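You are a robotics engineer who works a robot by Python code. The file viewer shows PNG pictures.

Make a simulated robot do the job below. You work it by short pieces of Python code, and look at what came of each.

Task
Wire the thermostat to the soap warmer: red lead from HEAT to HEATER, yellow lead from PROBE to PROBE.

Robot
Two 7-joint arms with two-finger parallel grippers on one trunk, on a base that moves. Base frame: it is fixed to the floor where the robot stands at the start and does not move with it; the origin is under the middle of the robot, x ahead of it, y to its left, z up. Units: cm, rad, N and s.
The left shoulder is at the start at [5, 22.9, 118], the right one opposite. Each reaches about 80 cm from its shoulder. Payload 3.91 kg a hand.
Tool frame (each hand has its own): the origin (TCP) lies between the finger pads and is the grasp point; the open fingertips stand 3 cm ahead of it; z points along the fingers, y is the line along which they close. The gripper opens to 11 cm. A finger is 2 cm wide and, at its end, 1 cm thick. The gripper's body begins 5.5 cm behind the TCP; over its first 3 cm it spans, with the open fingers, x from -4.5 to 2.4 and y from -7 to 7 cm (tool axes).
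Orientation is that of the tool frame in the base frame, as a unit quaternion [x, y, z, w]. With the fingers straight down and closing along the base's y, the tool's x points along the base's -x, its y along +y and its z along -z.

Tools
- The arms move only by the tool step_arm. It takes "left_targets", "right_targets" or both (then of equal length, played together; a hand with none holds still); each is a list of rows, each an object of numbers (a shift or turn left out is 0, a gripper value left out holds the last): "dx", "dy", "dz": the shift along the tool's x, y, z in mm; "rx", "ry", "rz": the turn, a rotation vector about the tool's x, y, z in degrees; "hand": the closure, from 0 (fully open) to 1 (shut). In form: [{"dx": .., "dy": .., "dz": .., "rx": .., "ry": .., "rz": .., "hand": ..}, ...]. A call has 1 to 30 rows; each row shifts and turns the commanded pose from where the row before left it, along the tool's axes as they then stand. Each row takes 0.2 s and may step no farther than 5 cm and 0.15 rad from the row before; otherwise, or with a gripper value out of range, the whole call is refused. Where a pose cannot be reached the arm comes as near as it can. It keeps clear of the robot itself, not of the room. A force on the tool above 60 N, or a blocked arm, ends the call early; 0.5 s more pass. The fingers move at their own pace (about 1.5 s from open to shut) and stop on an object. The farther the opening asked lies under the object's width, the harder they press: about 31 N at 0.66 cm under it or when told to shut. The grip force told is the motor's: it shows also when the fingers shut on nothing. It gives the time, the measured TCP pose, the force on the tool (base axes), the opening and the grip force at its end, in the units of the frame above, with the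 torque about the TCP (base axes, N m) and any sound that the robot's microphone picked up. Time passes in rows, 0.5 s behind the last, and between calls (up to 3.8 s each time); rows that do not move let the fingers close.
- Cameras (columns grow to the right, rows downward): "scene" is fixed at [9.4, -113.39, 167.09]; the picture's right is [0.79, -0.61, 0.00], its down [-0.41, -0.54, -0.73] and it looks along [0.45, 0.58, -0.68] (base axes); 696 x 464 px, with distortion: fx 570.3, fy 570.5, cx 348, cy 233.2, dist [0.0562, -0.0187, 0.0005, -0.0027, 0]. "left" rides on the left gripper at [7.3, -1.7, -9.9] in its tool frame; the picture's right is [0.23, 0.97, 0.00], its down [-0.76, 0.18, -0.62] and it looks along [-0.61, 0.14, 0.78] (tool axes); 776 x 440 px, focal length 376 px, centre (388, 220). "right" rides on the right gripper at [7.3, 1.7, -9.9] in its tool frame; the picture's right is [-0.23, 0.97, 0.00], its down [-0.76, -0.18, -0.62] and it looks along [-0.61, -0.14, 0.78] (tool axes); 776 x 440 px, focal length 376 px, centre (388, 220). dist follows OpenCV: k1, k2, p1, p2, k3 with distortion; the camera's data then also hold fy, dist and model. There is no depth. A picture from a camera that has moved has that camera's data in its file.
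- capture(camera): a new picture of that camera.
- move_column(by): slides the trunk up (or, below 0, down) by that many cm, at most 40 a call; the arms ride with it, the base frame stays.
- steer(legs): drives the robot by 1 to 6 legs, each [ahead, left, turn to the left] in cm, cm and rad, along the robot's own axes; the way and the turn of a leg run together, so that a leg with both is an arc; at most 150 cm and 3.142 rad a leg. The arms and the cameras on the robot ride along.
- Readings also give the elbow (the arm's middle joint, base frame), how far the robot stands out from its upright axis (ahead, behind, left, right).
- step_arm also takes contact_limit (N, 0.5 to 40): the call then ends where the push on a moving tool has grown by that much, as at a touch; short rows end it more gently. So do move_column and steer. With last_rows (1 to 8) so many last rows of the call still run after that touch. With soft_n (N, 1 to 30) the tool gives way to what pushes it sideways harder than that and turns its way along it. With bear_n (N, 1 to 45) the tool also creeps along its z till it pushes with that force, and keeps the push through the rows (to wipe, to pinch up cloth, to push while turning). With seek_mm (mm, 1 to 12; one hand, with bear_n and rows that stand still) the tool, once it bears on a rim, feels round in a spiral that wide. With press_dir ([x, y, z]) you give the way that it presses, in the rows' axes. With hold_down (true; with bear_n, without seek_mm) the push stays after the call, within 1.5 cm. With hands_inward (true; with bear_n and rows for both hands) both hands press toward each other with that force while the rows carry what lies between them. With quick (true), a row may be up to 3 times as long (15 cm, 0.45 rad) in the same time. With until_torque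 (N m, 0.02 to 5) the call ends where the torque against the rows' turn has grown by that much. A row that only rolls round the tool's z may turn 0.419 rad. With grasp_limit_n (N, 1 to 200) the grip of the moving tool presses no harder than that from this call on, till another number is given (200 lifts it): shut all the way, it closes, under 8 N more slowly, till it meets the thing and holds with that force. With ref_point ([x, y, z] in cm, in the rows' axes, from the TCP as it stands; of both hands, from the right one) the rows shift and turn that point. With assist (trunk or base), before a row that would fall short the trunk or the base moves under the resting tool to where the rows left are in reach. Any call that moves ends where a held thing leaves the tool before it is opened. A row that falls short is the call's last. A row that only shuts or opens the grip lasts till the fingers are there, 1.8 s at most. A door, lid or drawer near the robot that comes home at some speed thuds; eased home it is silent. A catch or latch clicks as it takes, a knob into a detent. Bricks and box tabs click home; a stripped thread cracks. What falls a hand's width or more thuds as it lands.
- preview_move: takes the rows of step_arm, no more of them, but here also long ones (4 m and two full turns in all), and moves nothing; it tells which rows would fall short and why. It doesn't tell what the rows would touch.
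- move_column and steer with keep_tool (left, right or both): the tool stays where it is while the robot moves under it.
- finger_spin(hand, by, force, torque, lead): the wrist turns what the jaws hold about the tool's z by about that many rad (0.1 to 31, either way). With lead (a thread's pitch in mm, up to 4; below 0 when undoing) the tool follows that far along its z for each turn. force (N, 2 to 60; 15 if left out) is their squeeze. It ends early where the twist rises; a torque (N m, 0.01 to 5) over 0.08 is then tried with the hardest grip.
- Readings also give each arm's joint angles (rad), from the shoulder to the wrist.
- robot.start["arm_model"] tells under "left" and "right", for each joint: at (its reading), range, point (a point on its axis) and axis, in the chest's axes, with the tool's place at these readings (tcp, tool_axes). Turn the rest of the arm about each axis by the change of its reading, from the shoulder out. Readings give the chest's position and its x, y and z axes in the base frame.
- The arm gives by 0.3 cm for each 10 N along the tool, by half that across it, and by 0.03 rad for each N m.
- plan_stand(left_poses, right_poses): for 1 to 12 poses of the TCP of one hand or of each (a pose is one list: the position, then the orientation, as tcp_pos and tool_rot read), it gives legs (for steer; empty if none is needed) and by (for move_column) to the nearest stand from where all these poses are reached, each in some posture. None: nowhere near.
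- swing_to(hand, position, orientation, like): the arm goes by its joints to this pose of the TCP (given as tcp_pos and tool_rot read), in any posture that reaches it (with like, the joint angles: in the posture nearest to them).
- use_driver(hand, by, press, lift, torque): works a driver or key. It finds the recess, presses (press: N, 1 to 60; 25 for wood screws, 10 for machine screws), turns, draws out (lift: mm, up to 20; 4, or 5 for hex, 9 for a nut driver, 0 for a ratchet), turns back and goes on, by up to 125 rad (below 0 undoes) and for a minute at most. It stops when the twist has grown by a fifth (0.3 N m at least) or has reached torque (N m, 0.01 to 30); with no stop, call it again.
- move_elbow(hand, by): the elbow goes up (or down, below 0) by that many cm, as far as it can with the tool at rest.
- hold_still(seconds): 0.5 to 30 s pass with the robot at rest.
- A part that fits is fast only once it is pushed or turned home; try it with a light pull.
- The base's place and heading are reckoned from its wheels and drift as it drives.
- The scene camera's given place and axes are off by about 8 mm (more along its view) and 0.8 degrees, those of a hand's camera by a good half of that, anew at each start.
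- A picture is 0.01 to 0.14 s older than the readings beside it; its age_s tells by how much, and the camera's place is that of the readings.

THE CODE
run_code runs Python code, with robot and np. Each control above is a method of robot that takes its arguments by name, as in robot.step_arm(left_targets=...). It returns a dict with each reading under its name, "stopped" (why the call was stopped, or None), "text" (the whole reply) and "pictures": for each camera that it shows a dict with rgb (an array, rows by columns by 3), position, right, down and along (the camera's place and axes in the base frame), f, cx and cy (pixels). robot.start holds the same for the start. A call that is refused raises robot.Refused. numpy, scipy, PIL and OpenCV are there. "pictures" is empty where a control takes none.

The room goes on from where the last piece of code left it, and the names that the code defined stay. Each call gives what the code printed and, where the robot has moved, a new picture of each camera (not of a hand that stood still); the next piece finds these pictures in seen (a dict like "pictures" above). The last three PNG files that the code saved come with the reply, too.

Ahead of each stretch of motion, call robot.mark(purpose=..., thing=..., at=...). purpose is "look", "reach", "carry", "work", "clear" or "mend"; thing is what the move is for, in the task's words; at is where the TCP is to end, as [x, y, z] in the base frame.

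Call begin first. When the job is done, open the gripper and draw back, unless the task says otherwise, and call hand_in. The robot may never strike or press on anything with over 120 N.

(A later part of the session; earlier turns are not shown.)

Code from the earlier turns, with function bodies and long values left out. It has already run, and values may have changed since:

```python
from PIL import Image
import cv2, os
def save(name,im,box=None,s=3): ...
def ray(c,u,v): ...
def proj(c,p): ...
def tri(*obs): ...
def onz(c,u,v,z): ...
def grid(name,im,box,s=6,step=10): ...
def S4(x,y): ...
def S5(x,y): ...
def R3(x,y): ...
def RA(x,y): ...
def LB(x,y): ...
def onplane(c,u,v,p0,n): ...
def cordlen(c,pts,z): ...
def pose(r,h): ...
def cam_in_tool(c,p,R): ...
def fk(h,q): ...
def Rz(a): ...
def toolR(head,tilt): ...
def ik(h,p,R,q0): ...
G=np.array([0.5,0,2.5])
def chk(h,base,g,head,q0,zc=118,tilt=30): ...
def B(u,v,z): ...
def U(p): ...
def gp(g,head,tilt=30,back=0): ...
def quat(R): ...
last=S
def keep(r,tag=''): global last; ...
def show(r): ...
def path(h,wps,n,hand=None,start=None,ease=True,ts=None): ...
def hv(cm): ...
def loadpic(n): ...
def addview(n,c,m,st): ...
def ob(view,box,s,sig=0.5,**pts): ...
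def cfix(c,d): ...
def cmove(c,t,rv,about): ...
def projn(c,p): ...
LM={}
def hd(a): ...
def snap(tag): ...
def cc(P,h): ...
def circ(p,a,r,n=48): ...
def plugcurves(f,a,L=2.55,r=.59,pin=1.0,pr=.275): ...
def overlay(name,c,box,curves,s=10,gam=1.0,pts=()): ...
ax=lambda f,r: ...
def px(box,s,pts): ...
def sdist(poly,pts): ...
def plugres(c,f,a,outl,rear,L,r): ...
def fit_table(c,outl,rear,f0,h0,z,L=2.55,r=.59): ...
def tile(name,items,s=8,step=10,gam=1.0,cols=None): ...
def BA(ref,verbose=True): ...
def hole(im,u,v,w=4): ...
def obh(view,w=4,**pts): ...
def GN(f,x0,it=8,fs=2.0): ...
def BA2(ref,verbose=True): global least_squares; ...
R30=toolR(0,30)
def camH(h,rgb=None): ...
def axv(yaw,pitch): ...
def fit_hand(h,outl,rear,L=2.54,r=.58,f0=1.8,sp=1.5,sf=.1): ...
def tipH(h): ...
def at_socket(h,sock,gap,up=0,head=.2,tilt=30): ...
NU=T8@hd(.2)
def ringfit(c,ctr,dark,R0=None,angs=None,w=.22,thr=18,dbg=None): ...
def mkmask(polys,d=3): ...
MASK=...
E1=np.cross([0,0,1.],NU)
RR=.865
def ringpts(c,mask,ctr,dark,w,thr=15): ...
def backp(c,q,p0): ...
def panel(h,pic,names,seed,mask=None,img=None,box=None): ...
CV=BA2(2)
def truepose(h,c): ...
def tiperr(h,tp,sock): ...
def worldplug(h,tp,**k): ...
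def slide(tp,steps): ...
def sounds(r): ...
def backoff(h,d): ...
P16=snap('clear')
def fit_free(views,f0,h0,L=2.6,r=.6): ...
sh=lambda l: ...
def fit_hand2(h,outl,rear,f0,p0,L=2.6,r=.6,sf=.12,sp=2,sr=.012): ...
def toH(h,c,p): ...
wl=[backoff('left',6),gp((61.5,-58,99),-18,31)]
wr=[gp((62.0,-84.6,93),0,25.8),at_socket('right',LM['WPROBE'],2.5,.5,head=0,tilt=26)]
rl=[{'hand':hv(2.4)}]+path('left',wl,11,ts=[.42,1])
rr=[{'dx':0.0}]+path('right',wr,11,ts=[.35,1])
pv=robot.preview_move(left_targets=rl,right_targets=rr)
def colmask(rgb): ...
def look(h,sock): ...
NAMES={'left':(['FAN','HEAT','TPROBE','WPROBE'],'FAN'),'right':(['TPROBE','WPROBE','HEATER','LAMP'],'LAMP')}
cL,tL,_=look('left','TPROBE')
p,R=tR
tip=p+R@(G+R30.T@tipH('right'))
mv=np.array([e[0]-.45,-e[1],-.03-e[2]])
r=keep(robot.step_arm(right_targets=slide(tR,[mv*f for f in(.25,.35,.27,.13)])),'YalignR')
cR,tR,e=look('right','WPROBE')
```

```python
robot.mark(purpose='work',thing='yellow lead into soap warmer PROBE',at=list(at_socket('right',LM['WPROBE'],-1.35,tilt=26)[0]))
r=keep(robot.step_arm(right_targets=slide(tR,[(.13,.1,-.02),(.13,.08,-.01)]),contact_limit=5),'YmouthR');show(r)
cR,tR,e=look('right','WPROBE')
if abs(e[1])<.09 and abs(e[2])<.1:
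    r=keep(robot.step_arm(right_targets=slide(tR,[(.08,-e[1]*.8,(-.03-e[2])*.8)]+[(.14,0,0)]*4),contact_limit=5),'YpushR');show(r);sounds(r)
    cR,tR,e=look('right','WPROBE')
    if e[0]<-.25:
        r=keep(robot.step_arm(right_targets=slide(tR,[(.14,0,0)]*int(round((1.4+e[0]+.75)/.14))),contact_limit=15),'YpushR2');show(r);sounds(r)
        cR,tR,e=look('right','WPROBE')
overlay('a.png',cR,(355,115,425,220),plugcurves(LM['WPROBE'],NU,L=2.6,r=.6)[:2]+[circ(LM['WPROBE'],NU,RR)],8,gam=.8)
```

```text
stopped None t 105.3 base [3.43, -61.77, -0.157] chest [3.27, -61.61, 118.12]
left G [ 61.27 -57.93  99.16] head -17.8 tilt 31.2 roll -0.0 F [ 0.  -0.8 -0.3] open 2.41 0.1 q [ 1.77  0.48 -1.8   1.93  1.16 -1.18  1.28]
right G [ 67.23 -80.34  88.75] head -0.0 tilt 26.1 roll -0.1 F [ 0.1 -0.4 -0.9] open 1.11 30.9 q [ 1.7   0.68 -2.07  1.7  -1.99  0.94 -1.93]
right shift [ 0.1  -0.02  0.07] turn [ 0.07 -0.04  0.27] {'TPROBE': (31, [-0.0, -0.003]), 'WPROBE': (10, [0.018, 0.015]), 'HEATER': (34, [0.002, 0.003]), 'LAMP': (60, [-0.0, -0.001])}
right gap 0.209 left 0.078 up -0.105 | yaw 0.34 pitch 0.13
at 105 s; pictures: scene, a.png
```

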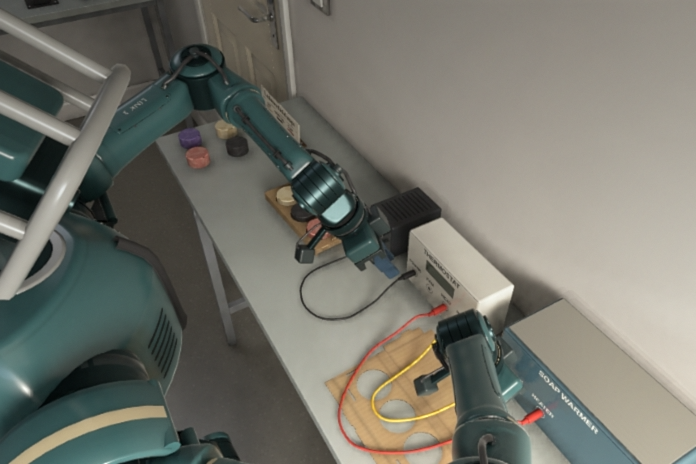

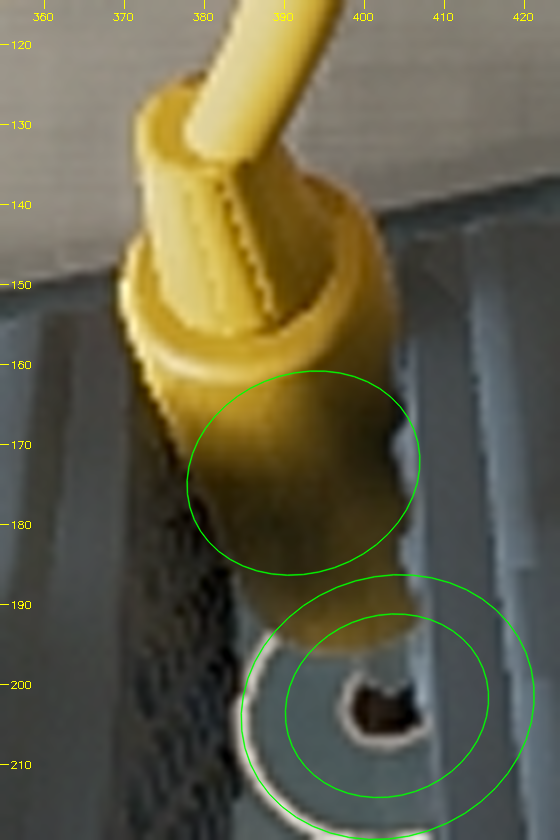

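```python
r=keep(robot.step_arm(right_targets=slide(tR,[(.04,-.06,.075)]+[(.13,0,0)]*5),contact_limit=6),'YpushR');show(r);sounds(r)
cR,tR,e=look('right','WPROBE')
if e[0]<-.25:
    r=keep(robot.step_arm(right_targets=slide(tR,[(.14,0,0)]*int(round((1.4+e[0]+.75)/.14))),contact_limit=15),'YpushR2');show(r);sounds(r)
    cR,tR,e=look('right','WPROBE')
overlay('a.png',cR,(355,115,425,220),plugcurves(LM['WPROBE'],NU,L=2.6,r=.6)[:2]+[circ(LM['WPROBE'],NU,RR)],8,gam=.8)
```

```text
stopped None t 106.8 base [3.43, -61.77, -0.157] chest [3.27, -61.61, 118.12]
left G [ 61.28 -57.92  99.16] head -17.8 tilt 31.2 roll -0.0 F [ 1.1 -0.8  0.3] open 2.41 0.1 q [ 1.77  0.48 -1.8   1.93  1.16 -1.18  1.28]
right G [ 67.83 -80.61  88.74] head -0.0 tilt 25.9 roll -0.2 F [-1.9  0.6 -1.5] open 1.11 31.1 q [ 1.7   0.67 -2.06  1.68 -1.96  0.93 -1.95]
{} []
right shift [-0.02  0.02  0.08] turn [ 0.03 -0.05  0.27] {'TPROBE': (32, [-0.0, -0.002]), 'WPROBE': (9, [0.018, 0.013]), 'HEATER': (36, [0.001, 0.002]), 'LAMP': (60, [-0.0, -0.001])}
right gap -0.323 left 0.015 up -0.072 | yaw 0.36 pitch -0.16
stopped stopped in row 13 (right hand): the force on the tool changed by as much as was asked; the commanded pose now lies on the row's line, as far along as the tool got t 109.9 base [3.45, -61.77, -0.157] chest [3.23, -61.61, 118.12]
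left G [ 61.24 -57.93  99.19] head -17.8 tilt 31.2 roll -0.0 F [ 0.3  0.4 -0.2] open 2.41 0.1 q [ 1.77  0.48 -1.8   1.93  1.16 -1.18  1.28]
right G [ 68.92 -80.54  88.81] head -0.2 tilt 25.3 roll -0.2 F [-4.8 -2.3  0.3] open 1.11 30.8 q [ 1.69  0.64 -2.05  1.62 -1.92  0.93 -2.  ]
{'heard': 'snap'} ['heard: snap']
right shift [-0.02  0.15  0.06] turn [ 0.07 -0.06  0.18] {'TPROBE': (32, [-0.0, -0.002]), 'WPROBE': (7, [0.014, 0.009]), 'HEATER': (34, [0.001, 0.0]), 'LAMP': (60, [-0.0, -0.001])}
right gap -1.447 left 0.021 up -0.072 | yaw 0.07 pitch -0.67
at 110 s; pictures: scene, right, a.png
```

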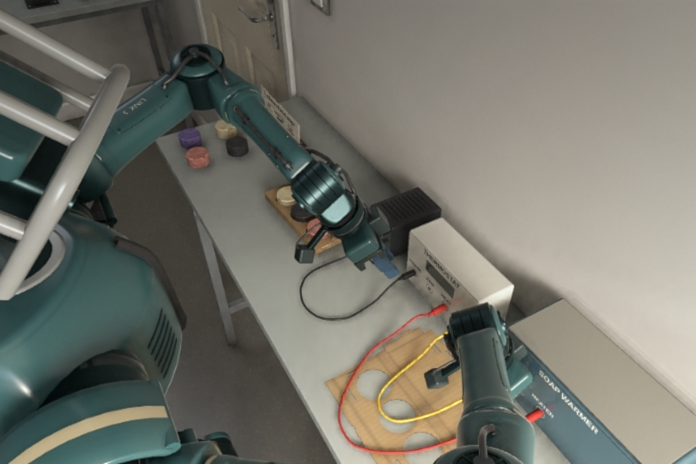

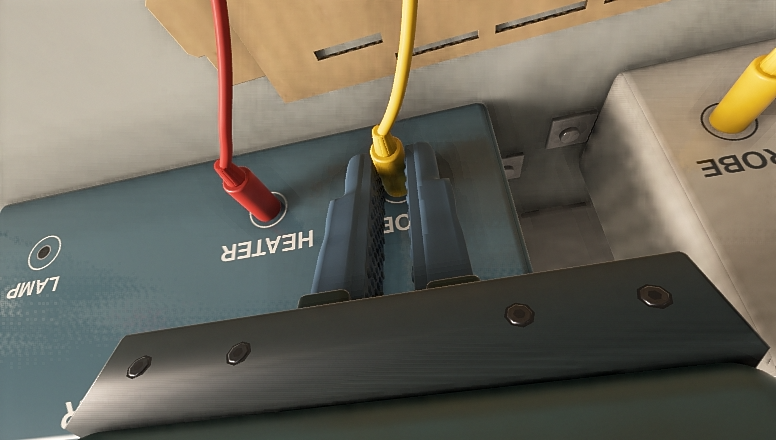

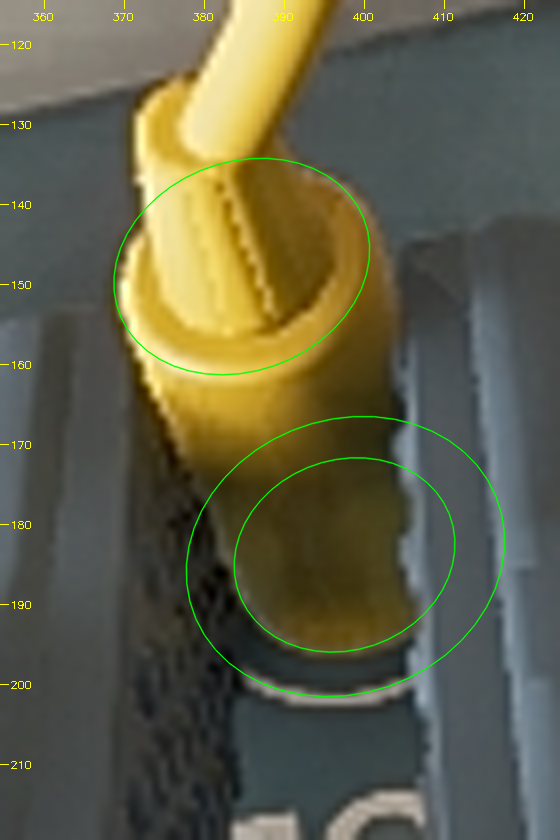

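```python
P28=snap('YpushR2');e0=e.copy()
robot.mark(purpose='work',thing='yellow lead in soap warmer PROBE, light pull',at=list(pose(last,'right')[0]-.3*NU))
r=keep(robot.step_arm(right_targets=slide(tR,[(-.046,0,0)]*7+[(0,0,0)]*3),contact_limit=9),'YpullR');show(r);sounds(r)
F=U(r.get('right_mean force',r['right_ft_force']));print(F)
cR,tR,e=look('right','WPROBE')
if F[0]>1.5 and abs(e[0]-e0[0])<.04:
    wr=[backoff('right',6),gp((58,-83,101),0,27)]
    rr=[{'hand':hv(2.6)}]+path('right',wr,9,ts=[.42,1])
    for i,row in enumerate(rr[5:]): row['hand']=hv(6)
    robot.mark(purpose='clear',thing='yellow lead',at=list(wr[-1][0]))
    r=keep(robot.step_arm(right_targets=rr),'clearR');show(r);sounds(r)
```

```text
stopped None t 112.1 base [3.43, -61.77, -0.157] chest [3.3, -61.65, 118.12]
left G [ 61.38 -57.98  99.16] head -17.8 tilt 31.2 roll -0.0 F [ 0.4 -0.1  0.1] open 2.41 0.0 q [ 1.77  0.48 -1.8   1.93  1.16 -1.18  1.28]
right G [ 68.91 -80.52  88.78] head -0.4 tilt 25.8 roll -0.1 F [ 1.5 -2.7 -2. ] open 1.11 31.3 q [ 1.69  0.64 -2.05  1.63 -1.95  0.93 -1.97]
{} []
[ 1.93 -3.05 -2.68]
right shift [ 0.09 -0.03  0.07] turn [ 0.03 -0.03  0.12] {'TPROBE': (32, [-0.0, -0.002]), 'WPROBE': (7, [0.024, 0.009]), 'HEATER': (35, [0.001, 0.002]), 'LAMP': (60, [-0.0, -0.001])}
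right gap -1.441 left 0.019 up -0.060 | yaw -0.18 pitch 0.03
stopped None t 115.2 base [3.43, -61.77, -0.157] chest [3.28, -61.6, 118.16]
left G [ 61.35 -57.93  99.17] head -17.8 tilt 31.2 roll -0.0 F [ 0.1  0.6 -0.6] open 2.41 0.1 q [ 1.77  0.48 -1.8   1.93  1.16 -1.18  1.28]
right G [ 57.94 -83.04 101.01] head 0.1 tilt 27.1 roll 0.0 F [-0.5  0.8  0.5] open 6.03 0.0 q [ 2.    0.98 -1.99  2.16 -1.85  1.2  -1.92]
{} []
at 115 s; pictures: scene, right
```

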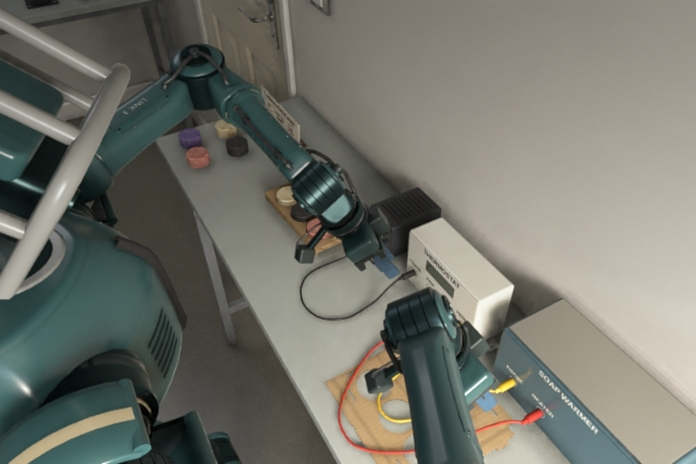

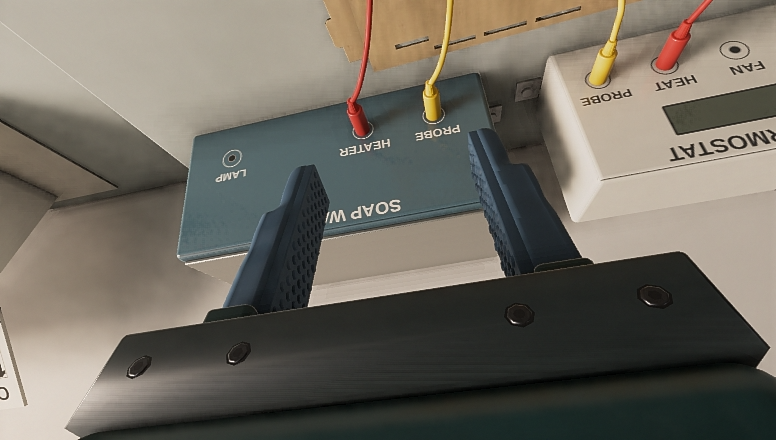

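```python
cL,tL,_=look('left','TPROBE');cR,tR,_=look('right','WPROBE')
cur=lambda ns:[cu for n in ns for cu in plugcurves(LM[n],NU,L=2.6,r=.6)[:2]]
overlay('a.png',cL,(60,50,390,140),cur(['TPROBE','HEAT','WPROBE','HEATER']),4)
overlay('b.png',cR,(330,20,710,160),cur(['TPROBE','HEAT','WPROBE','HEATER']),4)
s1=robot.capture(camera='scene')['pictures']['scene']['rgb']
Image.fromarray(np.hstack([P16['scene']['rgb'],s1])).save('c.png')
print('cardboard corner moved',np.linalg.norm(onz(CV['s'],327.5,378.5,85)-onz(CV['s'],325,382,85)).round(1))
a=U(onz(cL,341,34,84.95));print('far corner now',a,'was',U(LM['c3']))
```

```text
left shift [-0.02 -0.07 -0.01] turn [-0.11 -0.22  0.16] {'FAN': (60, [-0.005, -0.001]), 'HEAT': (33, [0.008, 0.009]), 'TPROBE': (26, [-0.001, -0.008]), 'WPROBE': (21, [-0.001, 0.0])}
left gap 6.404 left 8.977 up 10.310 | yaw -18.31 pitch -0.29
right shift [ 0.11 -0.16  0.02] turn [0.18 0.1  0.34] {'TPROBE': (14, [-0.006, 0.007]), 'WPROBE': (18, [0.003, 0.014]), 'HEATER': (10, [0.007, -0.012]), 'LAMP': (60, [-0.001, 0.002])}
right gap 9.498 left -2.488 up 12.260 | yaw 0.55 pitch 0.93
cardboard corner moved 0.8
far corner now [ 67.49 -63.83  84.95] was [ 68.39 -64.09  84.77]
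at 115 s; pictures: a.png, b.png, c.png
```

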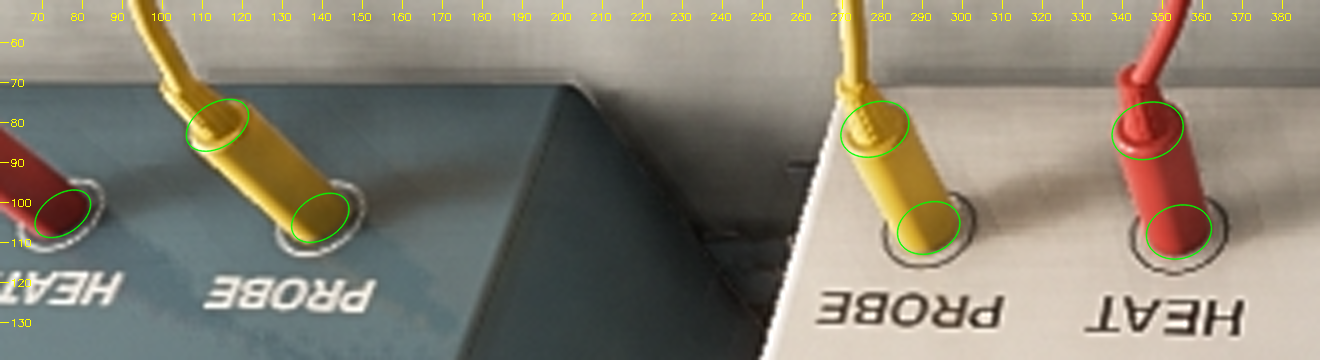

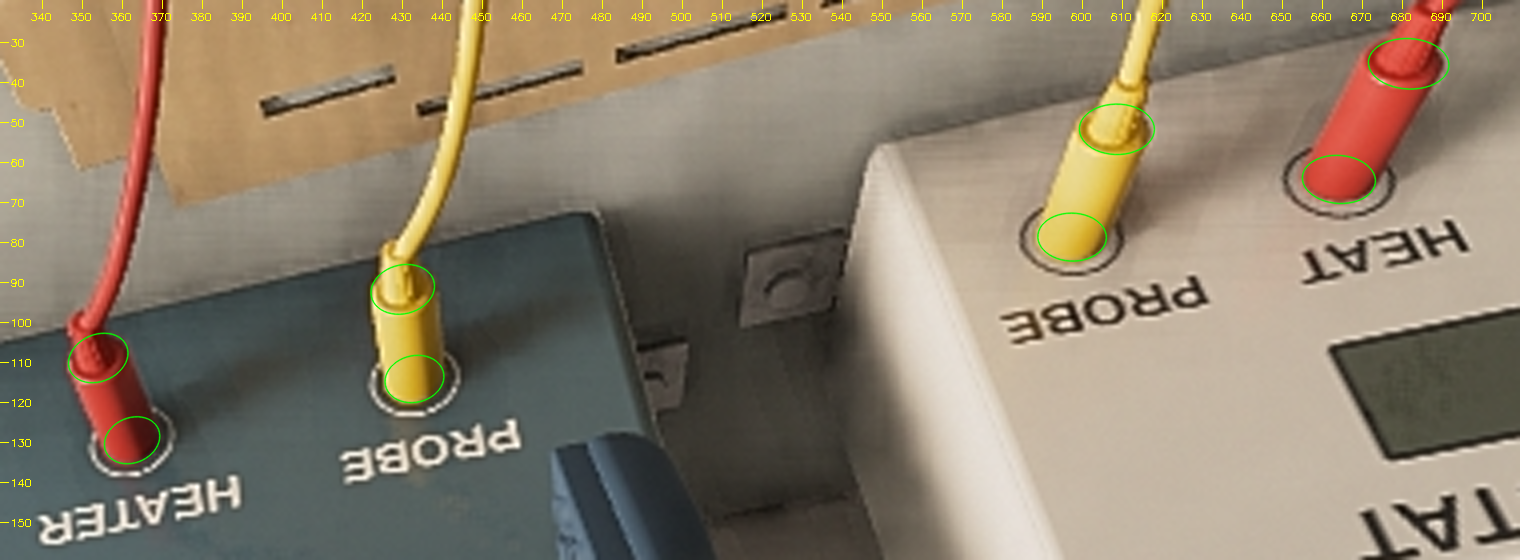

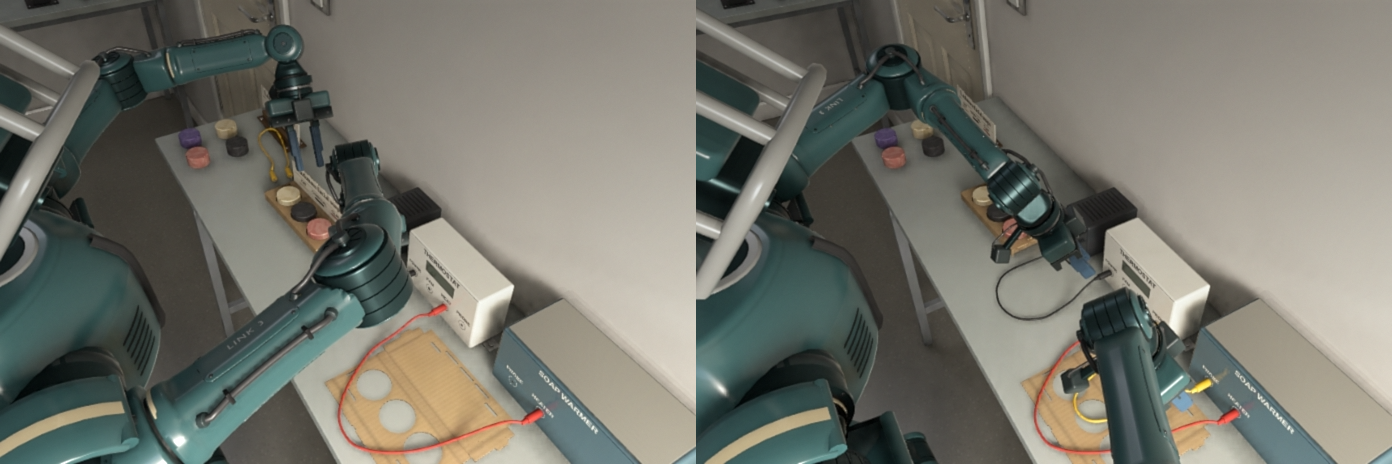

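Request:
hand_in()

```text
Handed in.
```

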